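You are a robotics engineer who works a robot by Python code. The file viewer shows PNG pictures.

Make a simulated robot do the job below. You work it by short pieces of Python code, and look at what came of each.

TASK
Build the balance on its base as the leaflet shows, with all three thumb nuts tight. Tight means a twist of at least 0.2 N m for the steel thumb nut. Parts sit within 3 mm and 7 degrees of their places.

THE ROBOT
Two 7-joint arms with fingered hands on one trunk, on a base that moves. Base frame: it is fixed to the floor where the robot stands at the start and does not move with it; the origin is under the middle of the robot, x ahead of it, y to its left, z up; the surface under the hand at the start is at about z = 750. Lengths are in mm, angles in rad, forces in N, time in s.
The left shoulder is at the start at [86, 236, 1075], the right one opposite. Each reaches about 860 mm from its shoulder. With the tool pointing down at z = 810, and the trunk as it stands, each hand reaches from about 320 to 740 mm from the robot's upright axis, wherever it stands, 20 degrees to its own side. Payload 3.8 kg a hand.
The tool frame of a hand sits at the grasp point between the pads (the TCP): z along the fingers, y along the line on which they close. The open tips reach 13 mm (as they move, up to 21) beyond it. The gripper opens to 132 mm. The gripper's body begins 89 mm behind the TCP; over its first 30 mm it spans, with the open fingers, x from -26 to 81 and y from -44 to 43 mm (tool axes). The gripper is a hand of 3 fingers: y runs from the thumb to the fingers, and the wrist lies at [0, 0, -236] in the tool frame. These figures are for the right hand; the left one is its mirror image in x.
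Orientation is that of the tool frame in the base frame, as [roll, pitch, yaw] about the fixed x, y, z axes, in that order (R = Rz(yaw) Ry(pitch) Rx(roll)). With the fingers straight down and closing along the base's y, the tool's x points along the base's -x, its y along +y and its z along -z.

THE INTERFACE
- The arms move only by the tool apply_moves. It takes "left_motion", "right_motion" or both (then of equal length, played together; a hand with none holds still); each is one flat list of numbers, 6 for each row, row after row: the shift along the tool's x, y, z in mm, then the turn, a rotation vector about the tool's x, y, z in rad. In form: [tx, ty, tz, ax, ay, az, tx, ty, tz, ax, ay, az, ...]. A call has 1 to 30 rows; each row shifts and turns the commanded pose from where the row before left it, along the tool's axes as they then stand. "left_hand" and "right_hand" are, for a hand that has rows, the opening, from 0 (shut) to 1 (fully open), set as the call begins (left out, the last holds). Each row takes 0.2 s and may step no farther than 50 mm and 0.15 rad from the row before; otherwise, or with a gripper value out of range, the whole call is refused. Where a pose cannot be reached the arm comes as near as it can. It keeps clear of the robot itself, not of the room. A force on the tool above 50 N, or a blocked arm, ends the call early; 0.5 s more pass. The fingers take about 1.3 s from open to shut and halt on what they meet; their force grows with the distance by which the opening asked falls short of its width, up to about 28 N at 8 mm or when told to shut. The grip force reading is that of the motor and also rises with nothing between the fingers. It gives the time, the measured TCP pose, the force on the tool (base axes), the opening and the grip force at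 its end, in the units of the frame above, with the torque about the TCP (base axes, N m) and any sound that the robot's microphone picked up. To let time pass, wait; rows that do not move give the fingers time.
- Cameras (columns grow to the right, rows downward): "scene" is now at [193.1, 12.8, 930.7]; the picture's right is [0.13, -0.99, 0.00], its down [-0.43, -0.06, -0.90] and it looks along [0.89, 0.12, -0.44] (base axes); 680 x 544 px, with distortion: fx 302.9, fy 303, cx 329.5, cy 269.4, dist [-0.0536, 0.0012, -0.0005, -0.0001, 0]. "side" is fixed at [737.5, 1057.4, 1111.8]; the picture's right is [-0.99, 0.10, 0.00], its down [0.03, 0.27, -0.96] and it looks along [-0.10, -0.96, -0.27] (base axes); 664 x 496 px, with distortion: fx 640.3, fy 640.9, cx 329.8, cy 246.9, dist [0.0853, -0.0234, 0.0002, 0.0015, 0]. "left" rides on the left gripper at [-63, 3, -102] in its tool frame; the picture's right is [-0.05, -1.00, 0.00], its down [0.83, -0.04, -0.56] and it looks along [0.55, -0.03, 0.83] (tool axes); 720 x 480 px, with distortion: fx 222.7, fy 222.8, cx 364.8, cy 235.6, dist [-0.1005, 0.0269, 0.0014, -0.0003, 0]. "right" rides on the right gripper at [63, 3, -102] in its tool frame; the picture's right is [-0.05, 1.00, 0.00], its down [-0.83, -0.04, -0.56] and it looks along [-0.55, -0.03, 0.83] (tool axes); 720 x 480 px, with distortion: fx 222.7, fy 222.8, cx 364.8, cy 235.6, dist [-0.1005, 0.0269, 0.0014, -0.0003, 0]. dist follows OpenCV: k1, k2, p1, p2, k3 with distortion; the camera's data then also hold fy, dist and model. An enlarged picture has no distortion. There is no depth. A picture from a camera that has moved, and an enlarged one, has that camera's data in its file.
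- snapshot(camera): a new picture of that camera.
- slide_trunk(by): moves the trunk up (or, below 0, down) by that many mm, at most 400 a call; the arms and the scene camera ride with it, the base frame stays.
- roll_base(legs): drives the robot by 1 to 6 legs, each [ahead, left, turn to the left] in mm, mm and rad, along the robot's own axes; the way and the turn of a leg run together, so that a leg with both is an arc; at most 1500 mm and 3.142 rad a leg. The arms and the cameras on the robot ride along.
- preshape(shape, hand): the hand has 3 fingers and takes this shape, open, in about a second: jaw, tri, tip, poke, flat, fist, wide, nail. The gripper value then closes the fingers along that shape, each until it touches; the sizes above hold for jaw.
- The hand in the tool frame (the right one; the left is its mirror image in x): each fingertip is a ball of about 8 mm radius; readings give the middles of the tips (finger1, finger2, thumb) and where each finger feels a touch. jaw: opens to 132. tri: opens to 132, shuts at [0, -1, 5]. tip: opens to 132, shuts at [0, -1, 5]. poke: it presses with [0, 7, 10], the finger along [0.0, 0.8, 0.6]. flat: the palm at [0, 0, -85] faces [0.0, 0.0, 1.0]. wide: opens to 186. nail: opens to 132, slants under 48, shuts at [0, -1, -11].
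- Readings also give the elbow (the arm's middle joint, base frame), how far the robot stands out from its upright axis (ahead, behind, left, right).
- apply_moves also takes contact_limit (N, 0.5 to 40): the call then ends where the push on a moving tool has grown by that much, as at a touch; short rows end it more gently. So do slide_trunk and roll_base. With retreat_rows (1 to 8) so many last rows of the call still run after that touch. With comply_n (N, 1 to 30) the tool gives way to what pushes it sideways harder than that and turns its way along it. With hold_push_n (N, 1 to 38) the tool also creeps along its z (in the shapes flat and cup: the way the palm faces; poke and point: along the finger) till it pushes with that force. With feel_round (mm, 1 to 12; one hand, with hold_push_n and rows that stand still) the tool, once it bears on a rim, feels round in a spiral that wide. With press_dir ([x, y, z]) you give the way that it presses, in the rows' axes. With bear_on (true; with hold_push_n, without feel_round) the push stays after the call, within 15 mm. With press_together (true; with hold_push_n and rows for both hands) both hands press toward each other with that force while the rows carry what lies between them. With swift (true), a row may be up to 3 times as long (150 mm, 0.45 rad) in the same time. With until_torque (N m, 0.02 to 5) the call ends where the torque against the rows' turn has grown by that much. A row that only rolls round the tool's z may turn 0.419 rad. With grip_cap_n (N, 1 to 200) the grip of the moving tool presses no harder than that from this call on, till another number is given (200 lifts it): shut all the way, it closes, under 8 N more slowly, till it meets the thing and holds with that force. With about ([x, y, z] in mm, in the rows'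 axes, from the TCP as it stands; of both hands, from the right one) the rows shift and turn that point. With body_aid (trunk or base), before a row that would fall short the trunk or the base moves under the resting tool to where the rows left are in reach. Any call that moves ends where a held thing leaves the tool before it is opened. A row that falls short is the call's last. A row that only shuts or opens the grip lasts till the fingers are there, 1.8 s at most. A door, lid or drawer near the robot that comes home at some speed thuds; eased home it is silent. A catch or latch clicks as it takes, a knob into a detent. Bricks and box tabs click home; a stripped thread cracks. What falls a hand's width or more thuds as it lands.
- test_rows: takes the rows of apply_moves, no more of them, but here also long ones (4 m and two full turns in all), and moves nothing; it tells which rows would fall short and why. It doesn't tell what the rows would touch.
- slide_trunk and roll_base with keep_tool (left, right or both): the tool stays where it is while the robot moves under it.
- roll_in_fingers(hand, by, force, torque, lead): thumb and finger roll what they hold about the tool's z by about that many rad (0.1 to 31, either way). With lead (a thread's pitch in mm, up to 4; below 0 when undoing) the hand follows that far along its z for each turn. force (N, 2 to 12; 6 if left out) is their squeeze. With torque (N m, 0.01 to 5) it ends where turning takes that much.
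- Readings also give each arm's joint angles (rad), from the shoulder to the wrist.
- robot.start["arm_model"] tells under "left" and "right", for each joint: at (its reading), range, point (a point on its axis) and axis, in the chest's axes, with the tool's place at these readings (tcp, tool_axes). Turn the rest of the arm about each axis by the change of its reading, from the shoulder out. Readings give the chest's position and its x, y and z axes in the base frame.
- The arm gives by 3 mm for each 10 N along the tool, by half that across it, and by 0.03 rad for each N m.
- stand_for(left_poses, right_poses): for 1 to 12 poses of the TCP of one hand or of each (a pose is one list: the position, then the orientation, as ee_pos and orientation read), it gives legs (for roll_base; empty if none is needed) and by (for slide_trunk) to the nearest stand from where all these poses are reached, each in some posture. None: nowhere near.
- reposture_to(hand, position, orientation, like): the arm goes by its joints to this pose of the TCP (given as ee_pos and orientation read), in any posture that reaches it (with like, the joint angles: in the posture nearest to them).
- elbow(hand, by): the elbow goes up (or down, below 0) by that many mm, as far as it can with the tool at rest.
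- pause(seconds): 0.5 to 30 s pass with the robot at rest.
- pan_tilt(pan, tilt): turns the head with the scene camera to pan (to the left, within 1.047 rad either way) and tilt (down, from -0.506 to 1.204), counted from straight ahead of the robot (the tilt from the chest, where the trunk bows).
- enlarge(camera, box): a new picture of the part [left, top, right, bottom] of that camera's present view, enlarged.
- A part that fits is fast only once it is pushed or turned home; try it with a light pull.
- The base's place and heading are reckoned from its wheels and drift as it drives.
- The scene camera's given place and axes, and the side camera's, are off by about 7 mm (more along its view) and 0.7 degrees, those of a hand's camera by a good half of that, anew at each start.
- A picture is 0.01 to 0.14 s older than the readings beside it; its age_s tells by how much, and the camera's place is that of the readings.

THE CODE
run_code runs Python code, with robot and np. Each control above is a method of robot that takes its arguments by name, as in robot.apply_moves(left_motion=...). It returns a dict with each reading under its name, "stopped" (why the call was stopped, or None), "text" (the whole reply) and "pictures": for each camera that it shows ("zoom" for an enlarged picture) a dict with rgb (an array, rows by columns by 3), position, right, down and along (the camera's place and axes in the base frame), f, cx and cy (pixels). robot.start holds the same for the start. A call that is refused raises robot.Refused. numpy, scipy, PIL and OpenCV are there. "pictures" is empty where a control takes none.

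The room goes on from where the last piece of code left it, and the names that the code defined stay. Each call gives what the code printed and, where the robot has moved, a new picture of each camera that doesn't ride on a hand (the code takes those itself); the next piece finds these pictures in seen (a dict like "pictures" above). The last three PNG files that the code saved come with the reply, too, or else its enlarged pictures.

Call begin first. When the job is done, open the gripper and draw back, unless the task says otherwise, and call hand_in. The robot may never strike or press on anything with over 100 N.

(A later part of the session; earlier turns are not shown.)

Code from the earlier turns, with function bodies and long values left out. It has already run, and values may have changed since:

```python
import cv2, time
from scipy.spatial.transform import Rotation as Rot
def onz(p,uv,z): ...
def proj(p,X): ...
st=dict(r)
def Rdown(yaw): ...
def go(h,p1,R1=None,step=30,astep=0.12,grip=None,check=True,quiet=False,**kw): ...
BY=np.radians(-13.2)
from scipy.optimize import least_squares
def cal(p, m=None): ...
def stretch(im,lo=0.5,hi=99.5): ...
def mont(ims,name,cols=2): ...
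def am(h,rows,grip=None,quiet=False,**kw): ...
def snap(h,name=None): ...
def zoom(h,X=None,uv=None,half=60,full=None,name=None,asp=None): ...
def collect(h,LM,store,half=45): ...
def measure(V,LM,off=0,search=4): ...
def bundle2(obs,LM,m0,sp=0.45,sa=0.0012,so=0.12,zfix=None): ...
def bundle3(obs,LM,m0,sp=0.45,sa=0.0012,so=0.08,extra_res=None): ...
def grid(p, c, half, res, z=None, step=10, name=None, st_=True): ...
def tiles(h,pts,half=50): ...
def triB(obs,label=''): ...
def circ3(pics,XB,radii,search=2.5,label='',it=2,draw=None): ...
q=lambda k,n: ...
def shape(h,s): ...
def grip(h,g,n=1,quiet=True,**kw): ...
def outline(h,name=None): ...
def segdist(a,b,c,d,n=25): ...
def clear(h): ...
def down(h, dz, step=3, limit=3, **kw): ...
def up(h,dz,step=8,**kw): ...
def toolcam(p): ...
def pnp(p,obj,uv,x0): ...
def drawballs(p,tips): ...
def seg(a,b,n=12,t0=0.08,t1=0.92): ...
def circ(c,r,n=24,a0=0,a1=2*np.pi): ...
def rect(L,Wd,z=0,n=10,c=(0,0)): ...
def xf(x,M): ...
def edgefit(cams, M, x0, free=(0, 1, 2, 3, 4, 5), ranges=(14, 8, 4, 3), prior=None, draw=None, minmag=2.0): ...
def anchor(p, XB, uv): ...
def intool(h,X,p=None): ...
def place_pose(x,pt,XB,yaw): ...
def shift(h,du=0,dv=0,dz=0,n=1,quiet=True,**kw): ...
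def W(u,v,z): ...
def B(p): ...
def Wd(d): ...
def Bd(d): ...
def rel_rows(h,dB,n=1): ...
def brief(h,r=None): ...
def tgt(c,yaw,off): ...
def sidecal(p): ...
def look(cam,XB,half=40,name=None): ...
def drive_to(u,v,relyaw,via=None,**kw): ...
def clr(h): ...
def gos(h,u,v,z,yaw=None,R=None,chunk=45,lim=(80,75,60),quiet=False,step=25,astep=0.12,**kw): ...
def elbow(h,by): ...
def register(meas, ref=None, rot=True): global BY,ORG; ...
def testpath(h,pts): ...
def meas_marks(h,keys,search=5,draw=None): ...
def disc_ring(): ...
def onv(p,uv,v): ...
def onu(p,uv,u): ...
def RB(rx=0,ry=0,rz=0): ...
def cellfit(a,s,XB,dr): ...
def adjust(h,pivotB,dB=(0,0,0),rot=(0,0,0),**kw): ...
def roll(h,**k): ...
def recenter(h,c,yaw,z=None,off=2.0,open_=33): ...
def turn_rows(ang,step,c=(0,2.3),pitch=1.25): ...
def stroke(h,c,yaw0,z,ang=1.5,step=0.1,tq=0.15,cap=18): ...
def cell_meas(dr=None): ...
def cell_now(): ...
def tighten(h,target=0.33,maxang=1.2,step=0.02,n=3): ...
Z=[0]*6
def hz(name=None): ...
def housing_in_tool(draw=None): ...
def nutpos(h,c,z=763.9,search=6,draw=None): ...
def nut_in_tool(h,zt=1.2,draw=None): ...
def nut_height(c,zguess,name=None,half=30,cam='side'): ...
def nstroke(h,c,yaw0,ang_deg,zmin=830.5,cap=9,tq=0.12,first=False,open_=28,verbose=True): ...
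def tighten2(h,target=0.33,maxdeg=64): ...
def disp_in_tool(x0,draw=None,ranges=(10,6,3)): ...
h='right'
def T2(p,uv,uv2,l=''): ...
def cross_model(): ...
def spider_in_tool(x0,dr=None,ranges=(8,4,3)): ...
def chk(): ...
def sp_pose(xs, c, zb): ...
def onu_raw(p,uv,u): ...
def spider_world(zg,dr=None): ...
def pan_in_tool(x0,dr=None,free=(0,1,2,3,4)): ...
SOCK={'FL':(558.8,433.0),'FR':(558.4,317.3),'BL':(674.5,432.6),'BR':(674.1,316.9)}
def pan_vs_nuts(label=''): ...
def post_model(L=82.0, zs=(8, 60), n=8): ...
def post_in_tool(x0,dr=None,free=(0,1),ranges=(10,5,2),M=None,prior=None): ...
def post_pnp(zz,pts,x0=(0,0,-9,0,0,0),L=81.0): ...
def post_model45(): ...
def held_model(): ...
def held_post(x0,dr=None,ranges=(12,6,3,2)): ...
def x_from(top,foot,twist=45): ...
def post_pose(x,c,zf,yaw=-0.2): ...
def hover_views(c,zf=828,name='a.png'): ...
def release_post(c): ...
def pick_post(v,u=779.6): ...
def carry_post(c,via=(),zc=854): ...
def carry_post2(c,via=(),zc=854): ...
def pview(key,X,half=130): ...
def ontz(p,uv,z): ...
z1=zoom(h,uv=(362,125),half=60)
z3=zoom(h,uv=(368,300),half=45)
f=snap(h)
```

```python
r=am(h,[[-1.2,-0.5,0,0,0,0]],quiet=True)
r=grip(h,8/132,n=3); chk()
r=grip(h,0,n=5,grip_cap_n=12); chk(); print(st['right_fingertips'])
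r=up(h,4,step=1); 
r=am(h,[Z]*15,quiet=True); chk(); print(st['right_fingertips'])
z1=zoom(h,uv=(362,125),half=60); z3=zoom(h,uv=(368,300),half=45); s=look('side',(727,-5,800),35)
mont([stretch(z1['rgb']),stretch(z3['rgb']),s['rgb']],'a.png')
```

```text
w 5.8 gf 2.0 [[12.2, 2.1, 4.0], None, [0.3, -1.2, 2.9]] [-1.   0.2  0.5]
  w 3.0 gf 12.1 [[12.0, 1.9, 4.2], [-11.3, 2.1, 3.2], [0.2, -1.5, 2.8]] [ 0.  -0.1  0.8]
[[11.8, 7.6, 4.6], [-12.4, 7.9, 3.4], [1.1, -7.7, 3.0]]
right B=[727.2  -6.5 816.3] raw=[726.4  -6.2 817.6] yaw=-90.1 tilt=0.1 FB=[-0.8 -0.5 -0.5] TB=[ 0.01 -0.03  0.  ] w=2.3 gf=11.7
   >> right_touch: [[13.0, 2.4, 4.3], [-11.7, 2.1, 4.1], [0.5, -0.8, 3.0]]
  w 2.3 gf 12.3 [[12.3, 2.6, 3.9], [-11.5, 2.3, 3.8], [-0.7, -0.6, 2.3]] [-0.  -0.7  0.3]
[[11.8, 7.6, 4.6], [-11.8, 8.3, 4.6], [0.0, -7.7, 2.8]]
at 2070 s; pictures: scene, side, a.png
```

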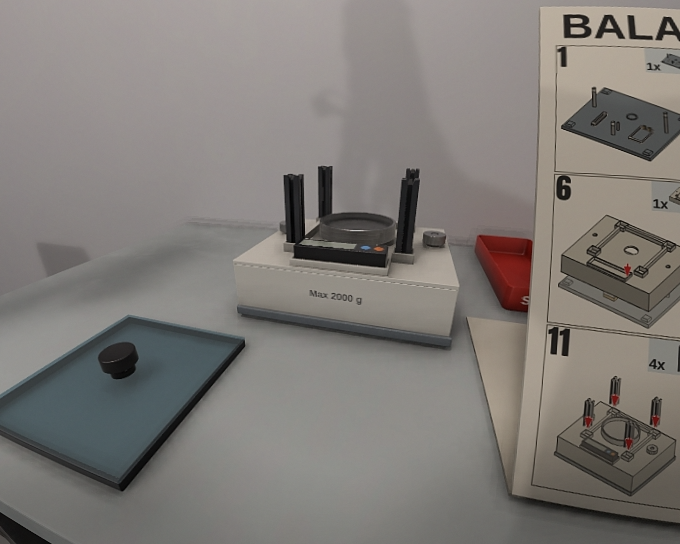

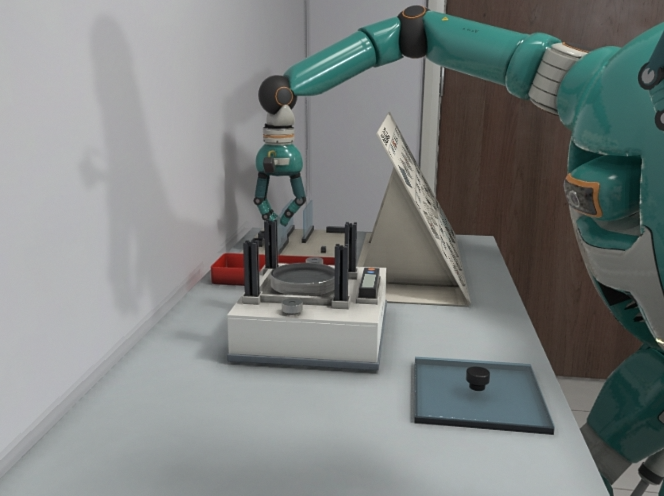

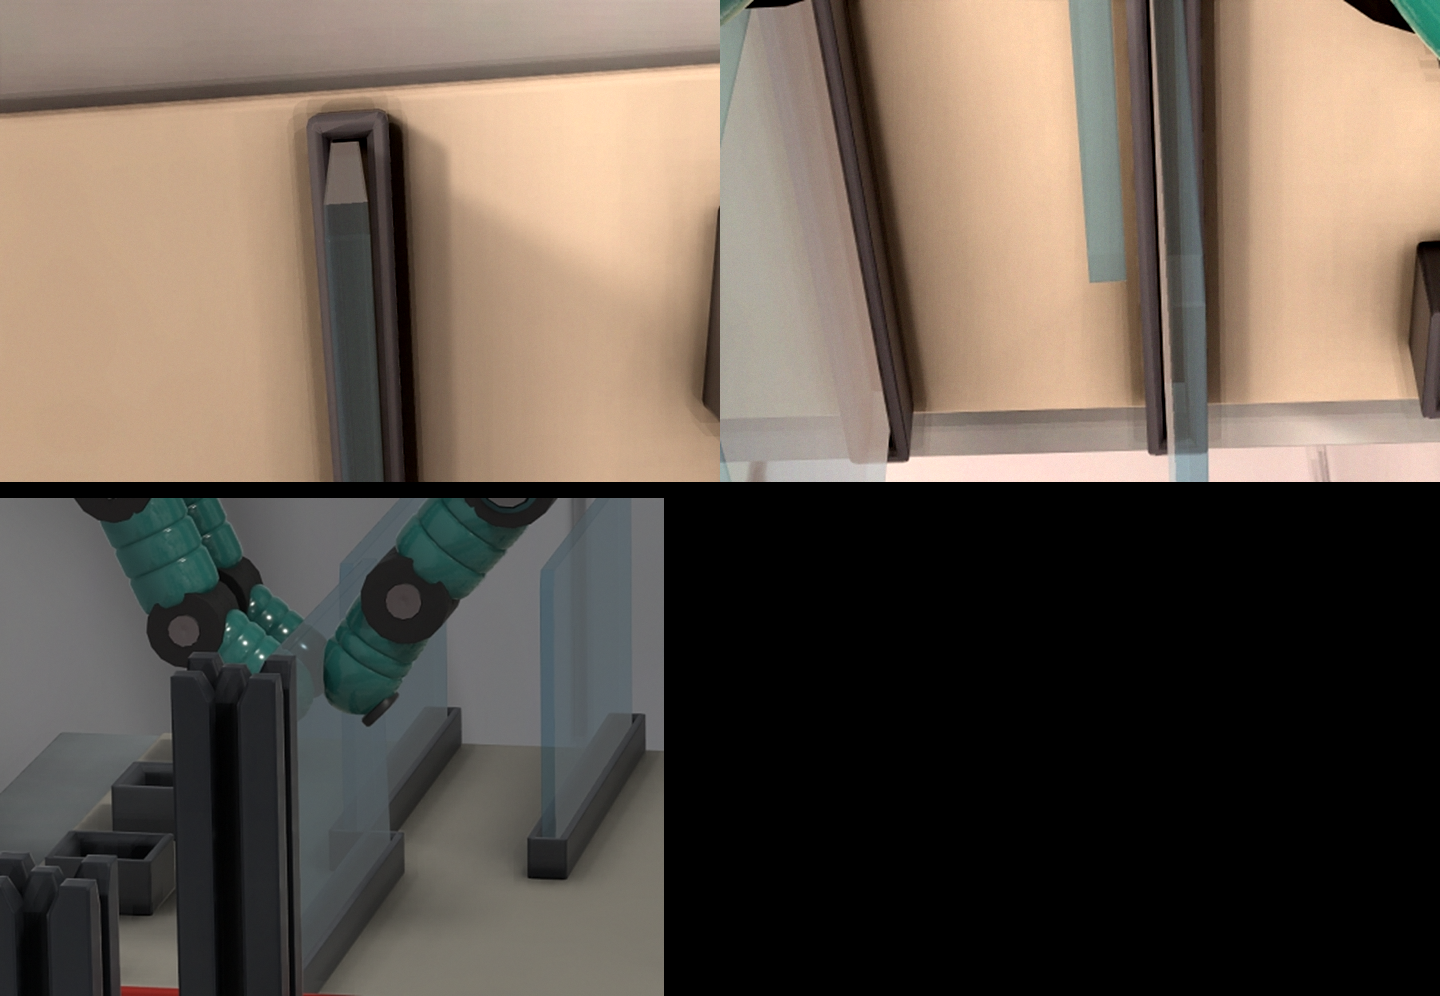

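```python
r=up(h,12,step=1.5); 
z1a=zoom(h,uv=(362,125),half=60)
r=am(h,[Z]*25,quiet=True); chk(); print(st['right_fingertips'])
z1=zoom(h,uv=(362,125),half=60); z3=zoom(h,uv=(368,300),half=45); s=look('side',(727,-5,810),35)
mont([stretch(z1a['rgb']),stretch(z1['rgb']),stretch(z3['rgb']),s['rgb']],'a.png')
```

```text
right B=[727.2  -6.5 828.2] raw=[726.8  -7.1 827.8] yaw=-90.1 tilt=0.1 FB=[-0.7  0.  -0.2] TB=[ 0.    0.   -0.01] w=2.3 gf=11.7
   >> right_touch: [[12.0, 2.0, 4.1], [-10.5, 2.2, 3.7], [0.5, -0.8, 3.3]]
  w 2.4 gf 11.6 [[12.2, 1.5, 3.5], [-11.2, 2.2, 3.7], [0.1, -0.9, 3.1]] [-0.7 -0.2 -1. ]
[[11.8, 7.6, 4.6], [-12.3, 7.5, 3.4], [0.0, -7.7, 2.8]]
at 2077 s; pictures: scene, side, a.png
```

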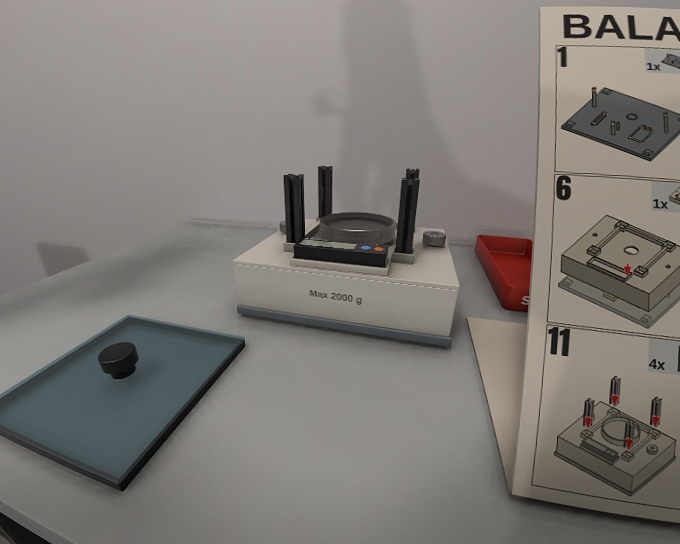

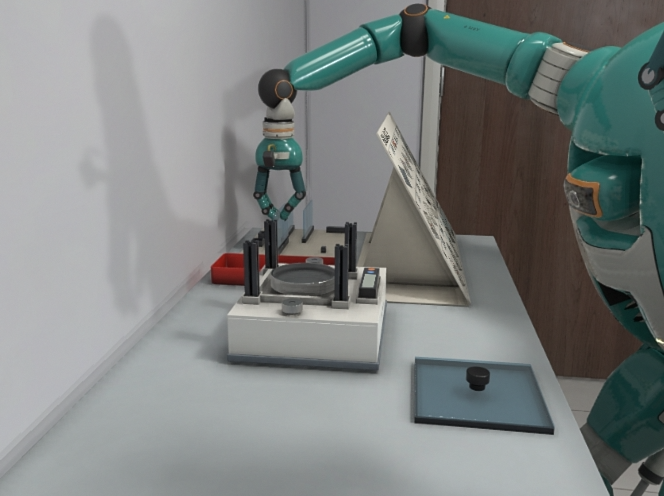

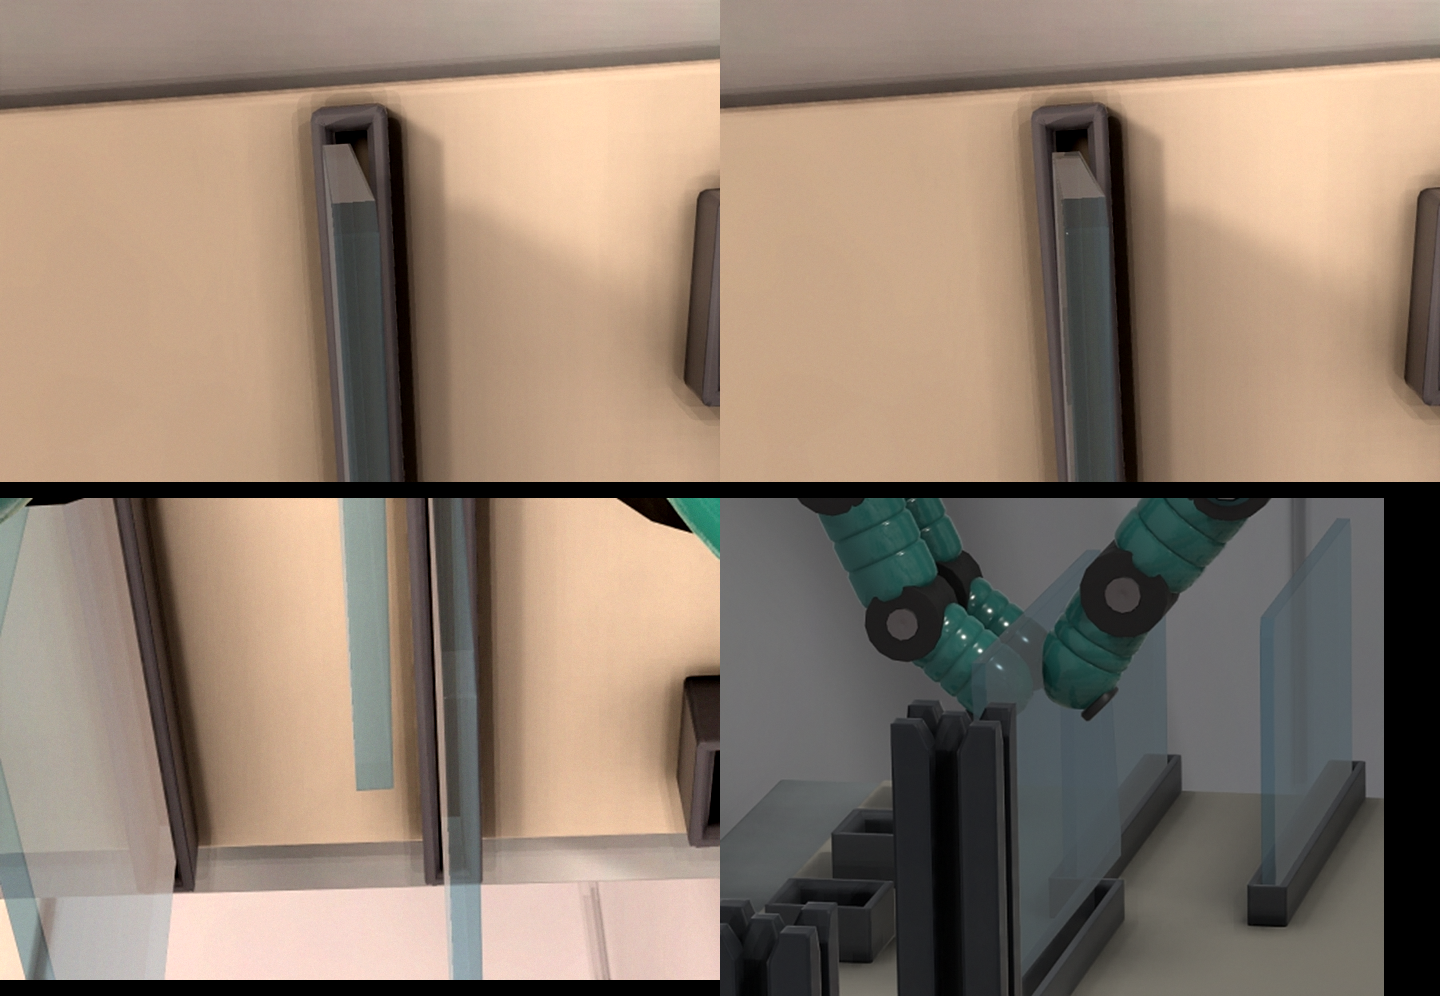

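```python
ims=[]
for i in range(3):
    r=am(h,[Z]*25,quiet=True); chk(); print(st['right_fingertips'])
    ims.append(zoom(h,uv=(362,115),half=30))
z3=zoom(h,uv=(372,305),half=30)
mont([stretch(i['rgb']) for i in ims+[z3]],'a.png')
```

```text
w 2.5 gf 11.9 [[11.8, 1.7, 4.5], [-11.1, 2.5, 4.1], [0.7, -1.9, 2.6]] [ 0.3  0.4 -0.4]
[[11.8, 7.6, 4.6], [-11.5, 7.6, 4.1], [0.0, -7.7, 2.8]]
  w 2.5 gf 11.9 [[13.0, 2.4, 3.6], [-11.5, 2.1, 4.0], [0.4, -1.2, 2.9]] [-0.5  0.9 -0.5]
[[11.8, 7.6, 4.6], [-11.5, 7.6, 4.1], [0.0, -7.7, 2.8]]
  w 2.5 gf 12.3 [[12.2, 1.9, 3.8], [-11.2, 2.0, 4.0], [-0.5, -1.4, 3.0]] [-0.4  0.1  0.1]
[[11.8, 7.6, 4.6], [-11.5, 7.6, 4.1], [0.0, -7.7, 2.8]]
at 2093 s; pictures: scene, side, a.png
```

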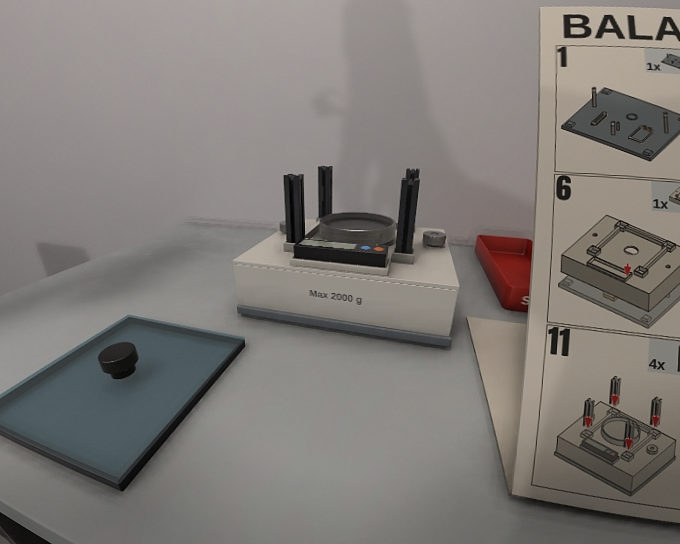

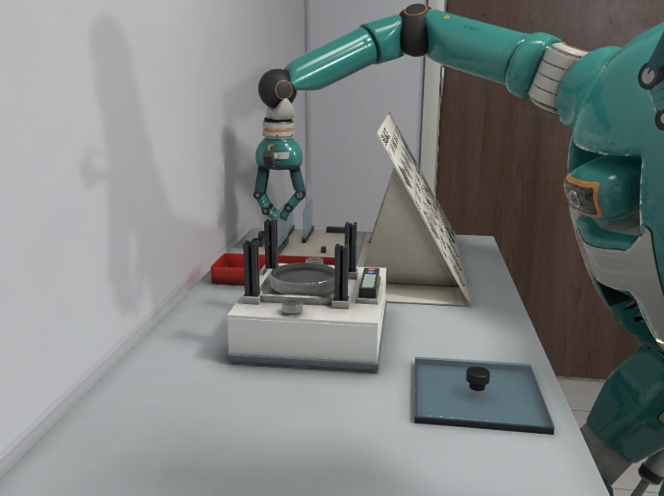

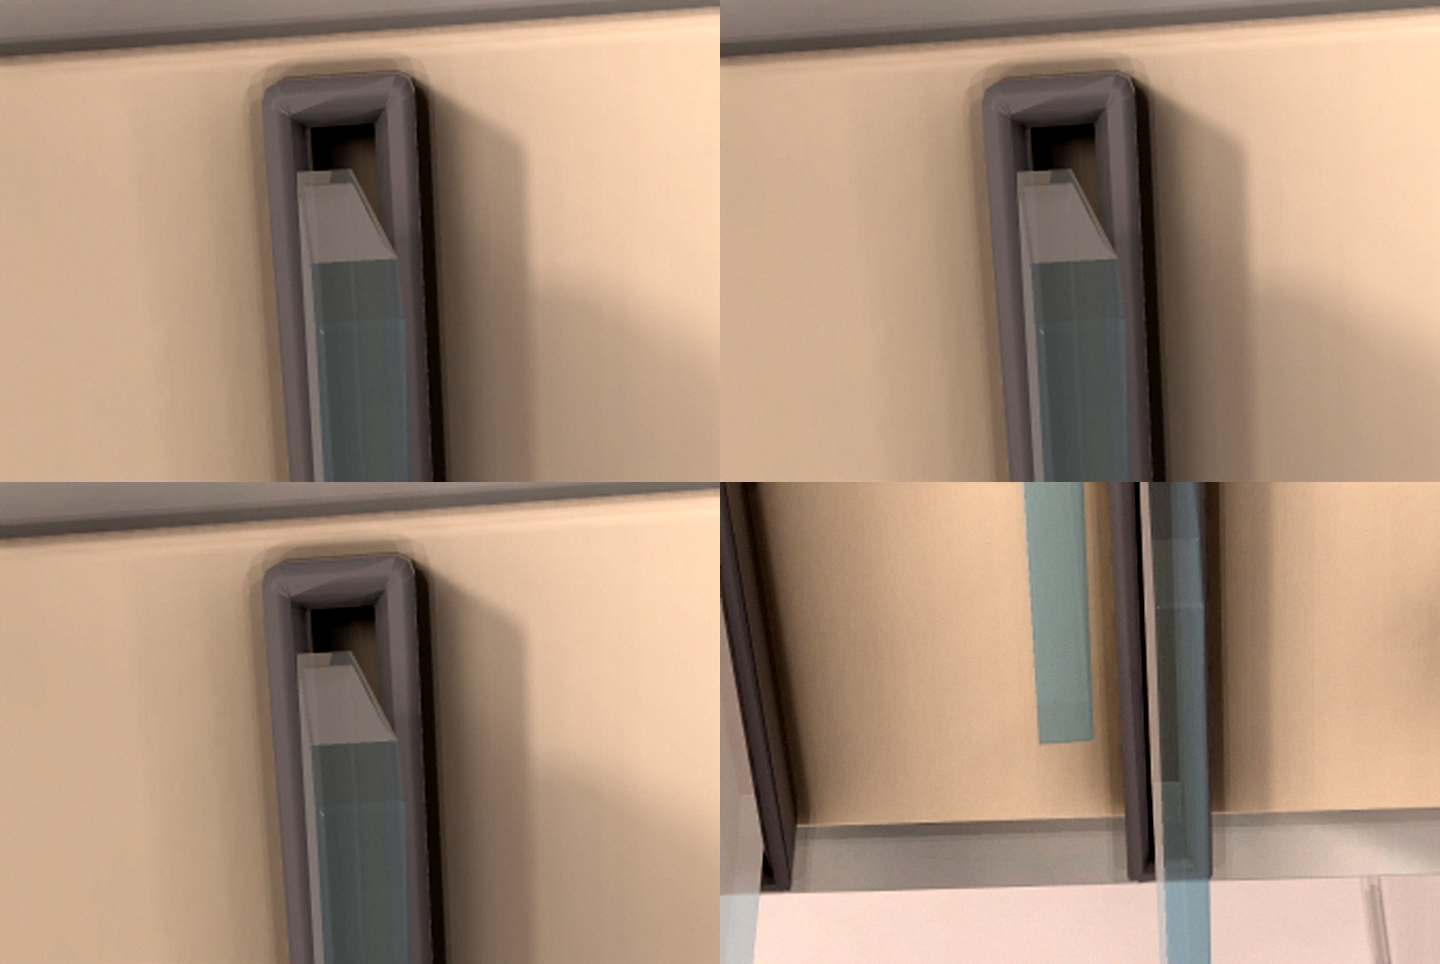

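```python
PLn,PH,PT,PC=107.5,67.0,3.0,1.7
def pane_fit(zn,zf,bot,cha,top,far,x0=(0,0.5,-9.5,0,0,0)):
    # model: origin at the middle of the top face; x along the length, z down
    L=PLn/2; t=PT/2
    obs=[]
    for pts,P,p in [(bot,(L,PH-PC),zn),(cha,(L,PC),zn),(top,(L-PC,0),zn),(far,(-L+PC,0),zf)]:
        if pts is None: continue
        obs+= [(toolcam(p),(P[0],-t,P[1]),pts[0]),(toolcam(p),(P[0],t,P[1]),pts[1])]
    def res(x):
        R=Rot.from_rotvec(x[3:]).as_matrix()
        return np.concatenate([(proj(c,x[:3]+R@np.array(X,float))-np.array(uv)).reshape(-1) for c,X,uv in obs])
    o=least_squares(res,np.array(x0,float),x_scale=[1,1,1,.02,.02,.02]); x=o.x
    R=Rot.from_rotvec(x[3:]).as_matrix()
    print('pane',x[:3].round(2),np.degrees(x[3:]).round(2),'bottom mid',(x[:3]+R@[0,0,PH]).round(2),'res',np.abs(o.fun).max().round(1))
    return x
xp=pane_fit(ims[2],z3,[(298,171),(354,169)],[(313,263),(396,259)],[(318,321),(403,319)],[(319,261),(373,259)])
for yaw in (-90,):
    testpath(h,[(727,-6,965,-90),(735,235,965,-90),(674.3,374.8,965,-90),(674.3,374.8,880,-90)])
```

```text
pane [ -0.28   1.22 -10.16] [ 2.69 -0.65  0.69] bottom mid [-1.03 -1.92 56.76] res 4.2
every row is in reach
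at 2093 s; pictures: scene, side
```

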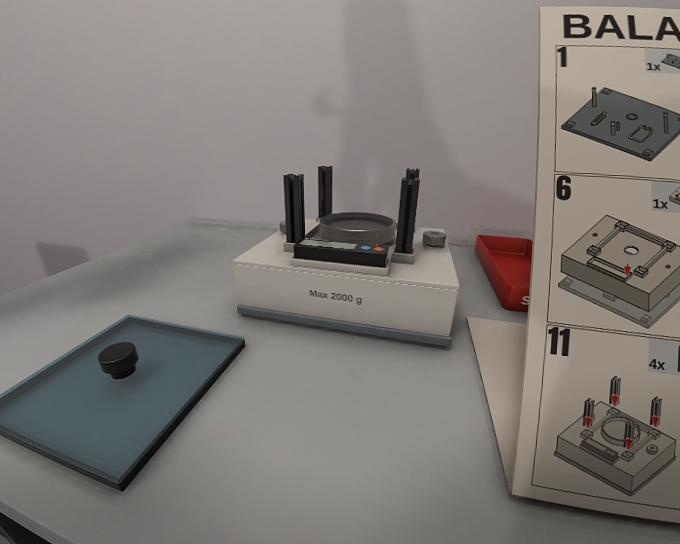

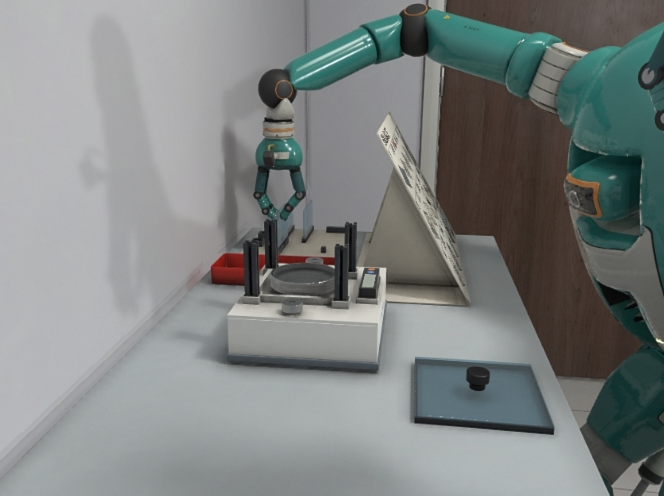

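```python
r=up(h,20,step=4); 
r=gos(h,727,-6,925,-90,step=9,chunk=90,quiet=True); chk()
r=gos(h,730,200,972,-90,step=12,chunk=90); chk()
def pane_pose(x,c,zb,yaw):
    Rp=Rot.from_rotvec(x[3:]).as_matrix(); R=Rdown(BY+np.radians(yaw))@Rp.T
    return W(c[0],c[1],zb)-R@(x[:3]+Rp@np.array([0,0,PH])),R
CB=(np.array(SOCK['BL'])+np.array(SOCK['BR']))/2
p1,R1=pane_pose(xp,CB,912,-90.2); r=gos(h,*B(p1),R=R1,step=11,chunk=70); chk()
def pane_views(c,zb,name='a.png'):
    zn=zoom(h,uv=(362,115),half=30); zf=zoom(h,uv=(372,290),half=45)
    s=look('side',(c[0],c[1],zb+15),50); s2=look('scene',(c[0],c[1],zb+15),50)
    mont([stretch(zn['rgb']),stretch(zf['rgb']),s['rgb'],s2['rgb']],name); return zn,zf,s,s2
pv=pane_views(CB,905)
```

```text
right B=[727.3  -6.6 848.3] raw=[728.3  -7.1 849.3] yaw=-90.1 tilt=0.1 FB=[-0.4  0.1  0.2] TB=[-0.04 -0.01  0.02] w=2.5 gf=11.6
   >> right_touch: [[12.0, 1.8, 4.6], [-11.3, 1.9, 4.0], [0.3, -1.5, 4.0]]
  w 2.8 gf 11.7 [[12.4, 1.8, 4.8], [-10.4, 2.2, 3.9], [-0.4, -0.5, 3.2]] [-0.1  0.5  1. ]
right B=[730.  199.9 972. ] raw=[729.6 198.6 972.2] yaw=-90.0 tilt=0.1 FB=[ 0.5 -0.3  0.4] TB=[ 0.06  0.01 -0.02] w=2.8 gf=12.2
   min clearance [195. 184. 198.] now [195. 207. 203.] elbow [ 513.   -3. 1228.]
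  w 2.8 gf 12.2 [[12.5, 2.5, 3.9], [-10.9, 1.8, 4.1], [-0.3, -0.9, 3.1]] [ 0.5 -0.3  0.4]
right B=[673.6 375.1 968.8] raw=[674.3 374.8 968.6] yaw=-89.5 tilt=3.1 FB=[-0.9  0.6  0.6] TB=[ 0.01 -0.01  0.01] w=2.8 gf=11.8
   min clearance [198. 206. 181.] now [199. 206. 197.] elbow [ 509.  118. 1231.]
  w 2.8 gf 11.8 [[12.0, 2.0, 4.1], [-11.6, 2.0, 3.7], [-0.6, -1.4, 2.9]] [-0.9  0.6  0.6]
at 2106 s; pictures: scene, side, a.png
```

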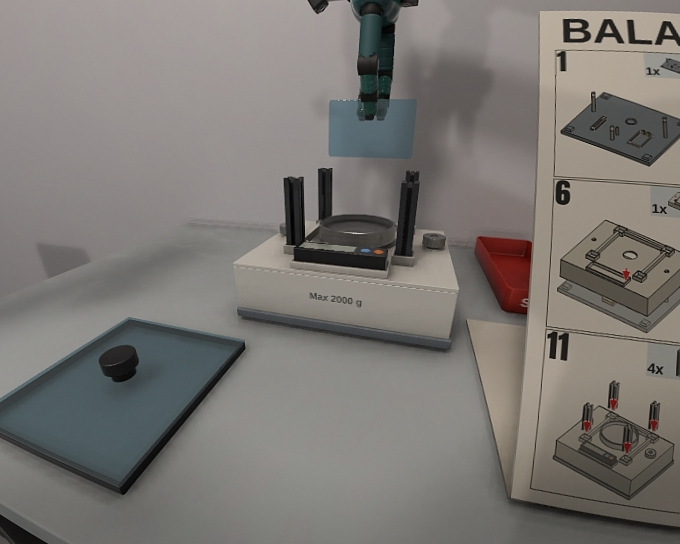

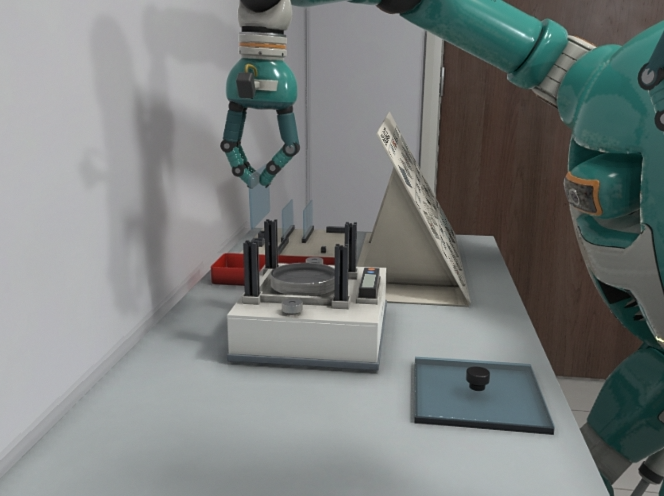

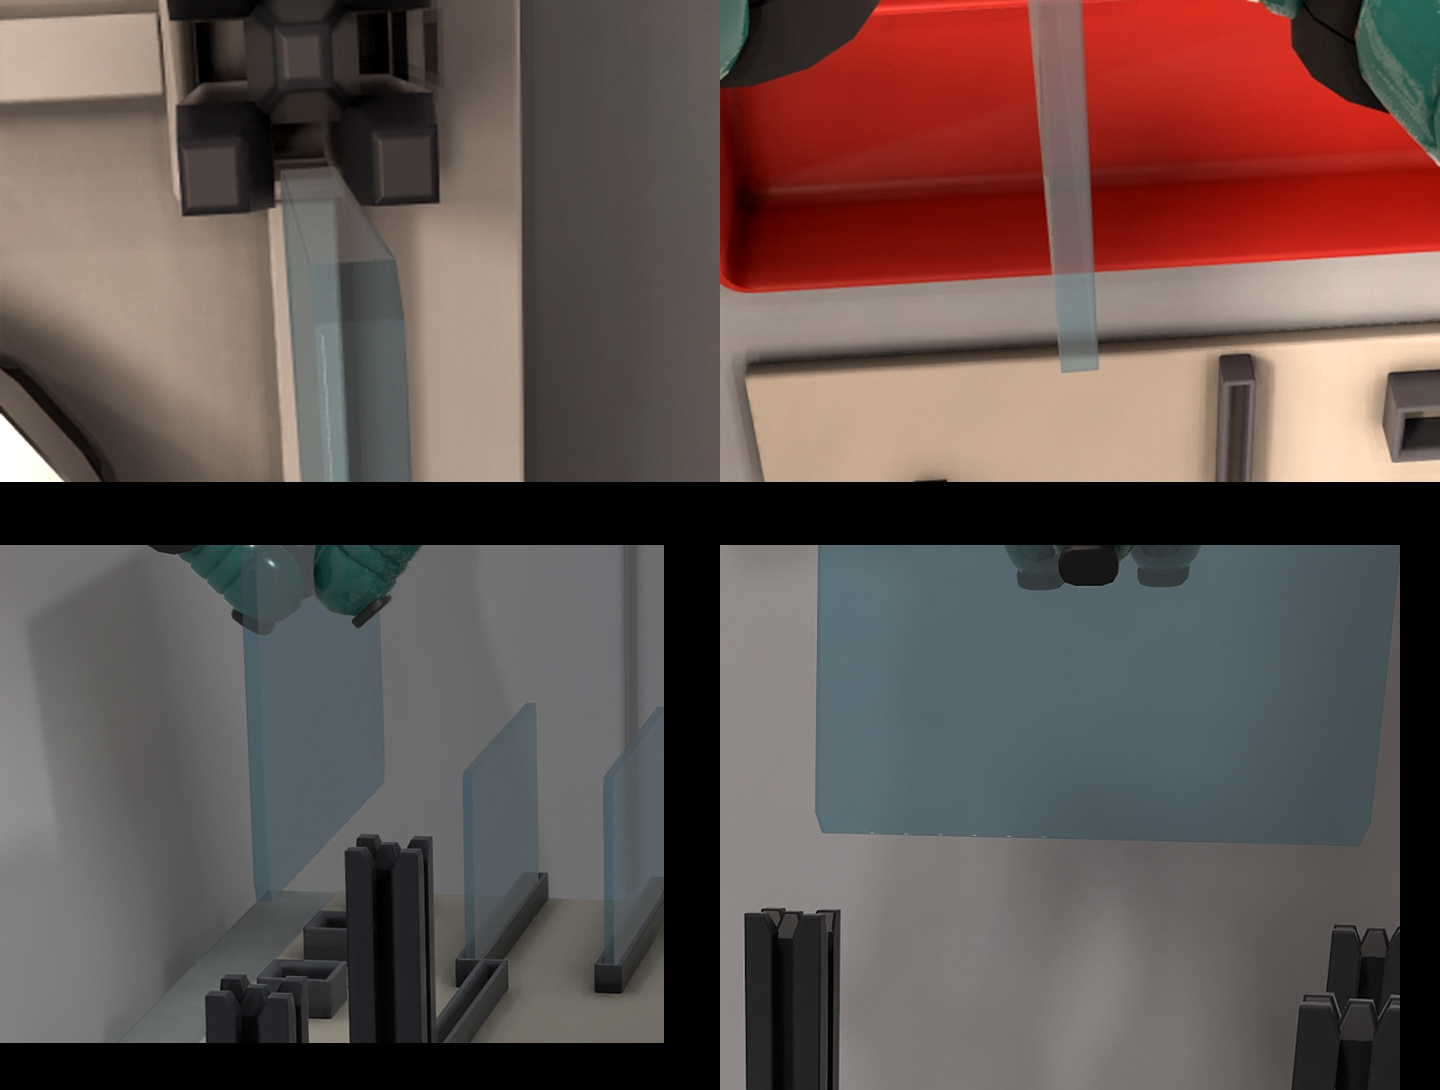

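```python
PCX,PCZ=1.6,4.0
def pane_fit(zn,zf,bot,cha,top,far,x0=(0,0.5,-9.5,0,0,0)):
    L=PLn/2; t=PT/2
    obs=[]
    for pts,P,p in [(bot,(L,PH-PCZ),zn),(cha,(L,PCZ),zn),(top,(L-PCX,0),zn),(far,(-L+PCX,0),zf)]:
        if pts is None: continue
        obs+= [(toolcam(p),(P[0],-t,P[1]),pts[0]),(toolcam(p),(P[0],t,P[1]),pts[1])]
    def res(x):
        R=Rot.from_rotvec(x[3:]).as_matrix()
        return np.concatenate([(proj(c,x[:3]+R@np.array(X,float))-np.array(uv)).reshape(-1) for c,X,uv in obs])
    o=least_squares(res,np.array(x0,float),x_scale=[1,1,1,.02,.02,.02]); x=o.x
    R=Rot.from_rotvec(x[3:]).as_matrix()
    print('pane',x[:3].round(2),np.degrees(x[3:]).round(2),'bottom mid',(x[:3]+R@[0,0,PH]).round(2),'res',np.abs(o.fun).max().round(1))
    return x
xp=pane_fit(pv[0],pv[1],[(282,169),(334,167)],[(310,264),(395,260)],[(316,322),(403,319)],[(341,373),(379,370)])
p1,R1=pane_pose(xp,CB,901,-90.2); r=go(h,p1,R1,step=3,astep=0.02); chk()
def pane_views(cs,zb,name='a.png',hs=14,hc=12):
    zn=zoom(h,uv=(362,110),half=30); zf=zoom(h,uv=(372,290),half=45)
    ims=[stretch(zn['rgb'])[:,120:600],stretch(zf['rgb'])[:,120:600]]; out=[zn,zf]
    for c in cs:
        s=look('side',(c[0],c[1],zb),hs); out.append(s); ims.append(cv2.resize(stretch(s['rgb']),(480,359)))
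    for c in cs:
        s=look('scene',(c[0],c[1],zb),hc); out.append(s); ims.append(cv2.resize(stretch(s['rgb']),(480,384)))
    mont([ims[i] for i in (0,2,4,1,3,5)],name,cols=3); return out
pv=pane_views([SOCK['BL'],SOCK['BR']],899,hs=22,hc=20)
```

```text
pane [ -0.41   1.61 -10.25] [ 3.59 -0.3   0.29] bottom mid [-0.75 -2.59 56.62] res 4.5
right B=[673.4 375.3 957.7] raw=[673.8 376.  958.4] yaw=-89.9 tilt=3.5 FB=[-0.9 -0.5 -0.1] TB=[-0.01 -0.01 -0.01] w=2.8 gf=11.6
   >> right_touch: [[12.4, 1.7, 4.9], [-11.3, 2.0, 4.5], [0.7, -1.1, 2.7]]
  w 2.8 gf 11.6 [[12.4, 1.7, 4.9], [-11.3, 2.0, 4.5], [0.7, -1.1, 2.7]] [-0.9 -0.5 -0.1]
at 2107 s; pictures: scene, side, a.png
```

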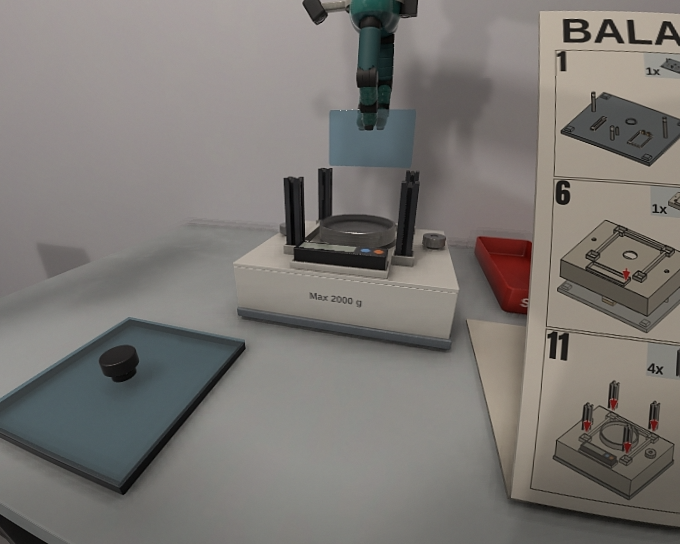

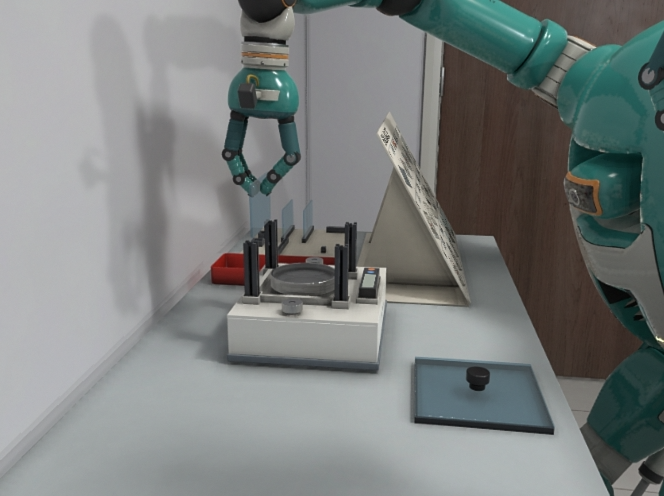

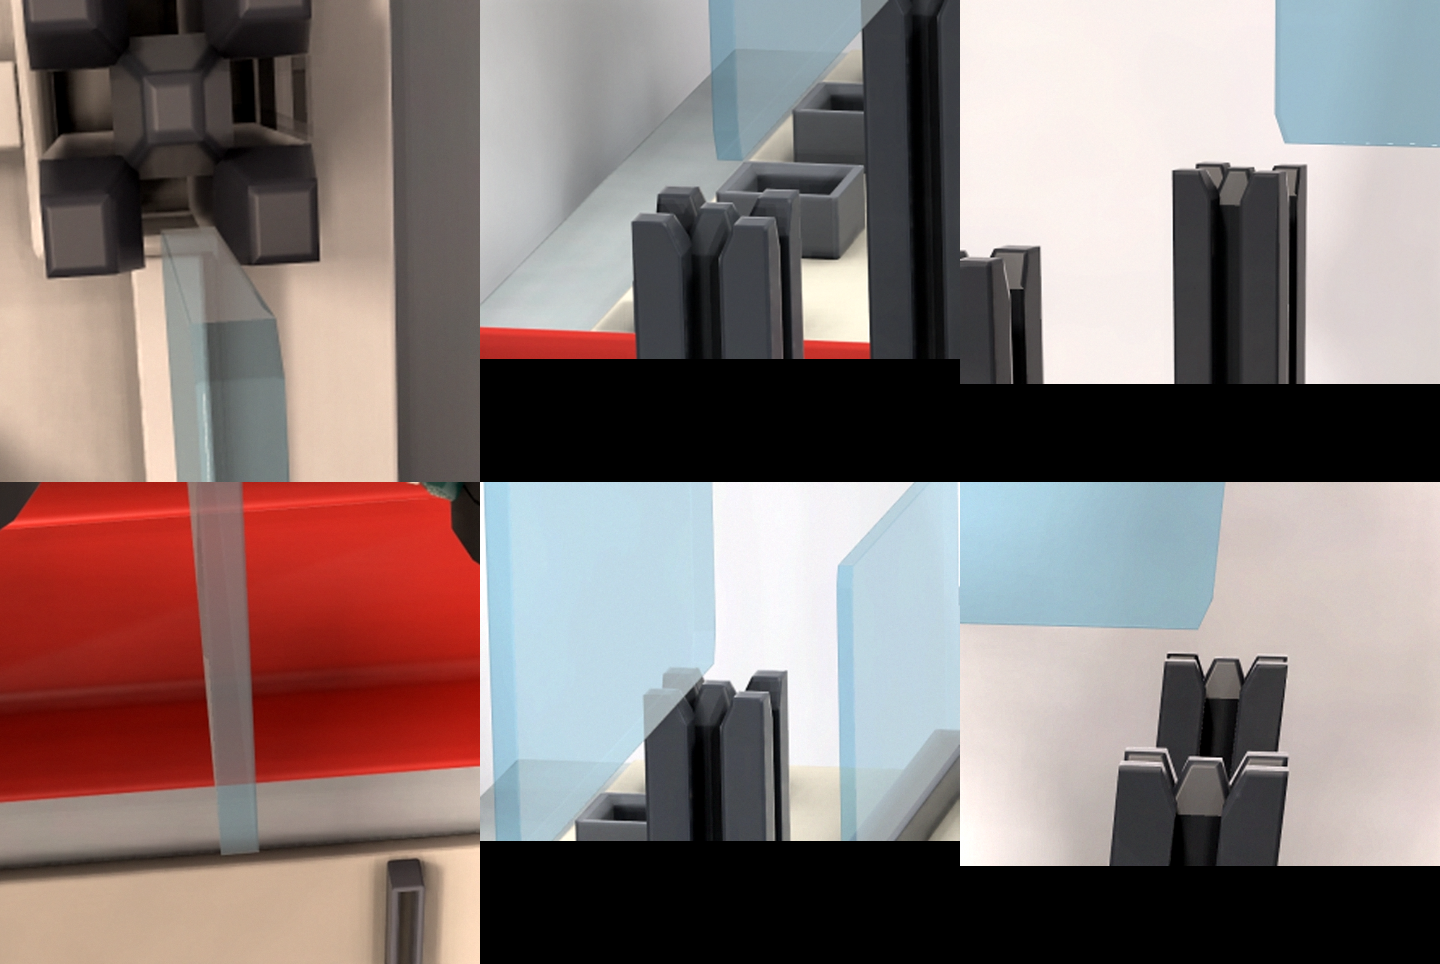

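```python
r=shift(h,-0.4,1.6,0,1)
r=down(h,12,step=1,limit=3)
pv=pane_views([SOCK['BL'],SOCK['BR']],895,hs=22,hc=20)
```

```text
right B=[673.  376.6 945.8] raw=[673.1 375.9 946.3] yaw=-89.9 tilt=3.5 FB=[ 0.1 -0.6  0.3] TB=[-0.01 -0.02 -0.01] w=2.8 gf=12.3
   >> right_touch: [[12.2, 1.8, 4.4], [-11.3, 1.8, 4.0], [-0.8, -0.7, 3.0]]
at 2111 s; pictures: scene, side, a.png
```

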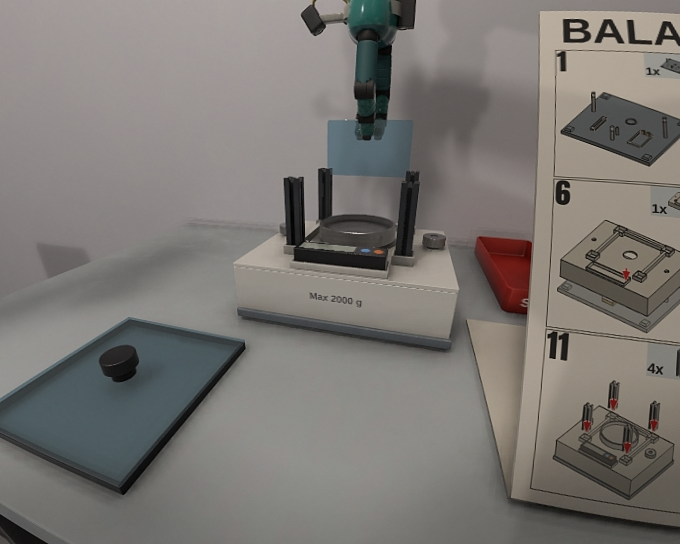

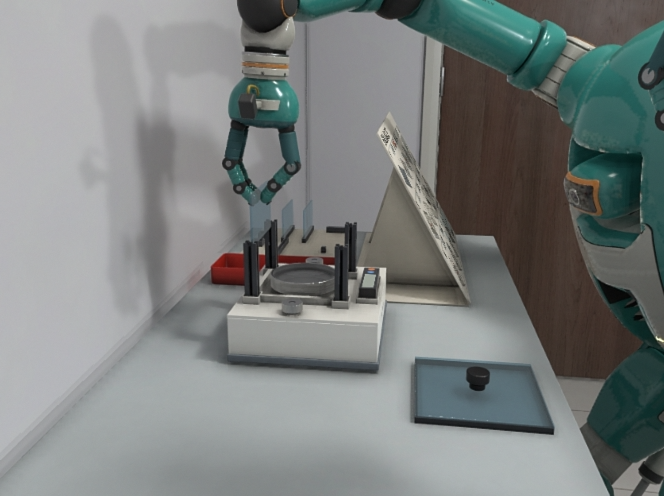

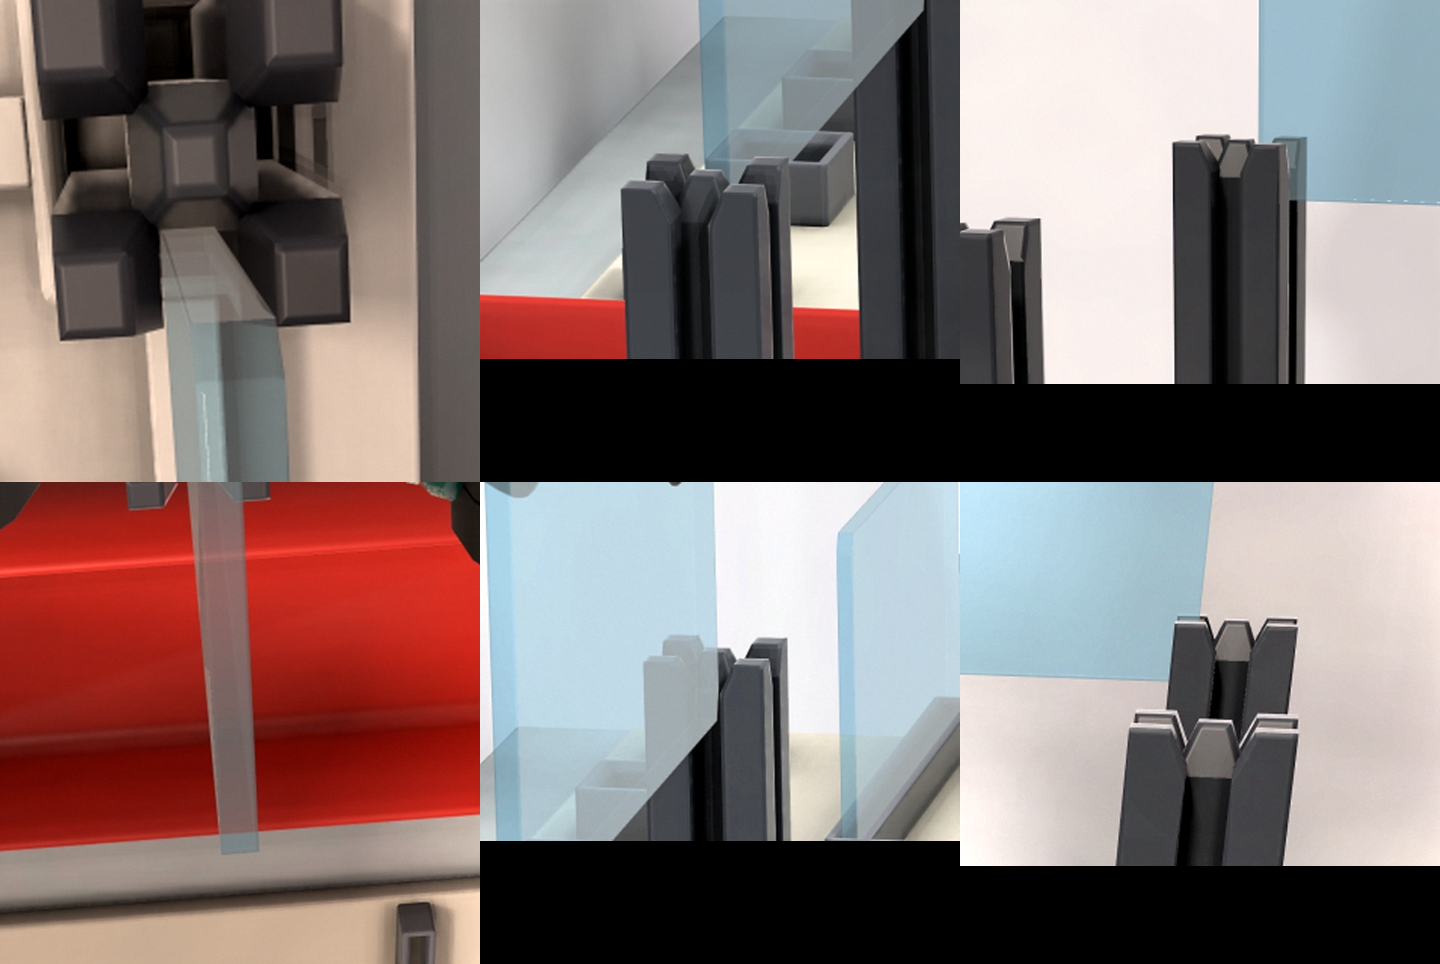

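```python
r=shift(h,0,-0.4,0,1)
r=down(h,56,step=2,limit=3)
if not r['stopped']: r=down(h,12,step=1,limit=3)
s=look('side',(674,375,860),60); s2=look('scene',(674,375,860),60)
mont([s['rgb'],s2['rgb']],'a.png')
```

```text
right B=[673.1 376.3 889.8] raw=[673.6 376.3 889.4] yaw=-89.9 tilt=3.6 FB=[-0.1 -0.3 -0.8] TB=[ 0.    0.   -0.01] w=2.8 gf=11.4
   >> right_touch: [[11.7, 2.1, 4.3], [-11.0, 1.7, 4.6], [0.2, -1.8, 2.6]]
right B=[674.7 375.7 884.4] raw=[674.7 375.7 884.4] yaw=-89.7 tilt=3.6 FB=[ 0.4 -0.  -0.1] TB=[-0.01  0.01  0.01] w=2.9 gf=12.4 STOP
   >> right_touch: [[11.9, 1.1, 3.5], [-11.4, 1.8, 4.3], [-0.9, -1.0, 2.5]] | stopped in row 10 (right hand): the force on the tool changed by as much as was asked; the commanded pose now lies on the row's line, as far along as the tool got
at 2119 s; pictures: scene, side, a.png
```

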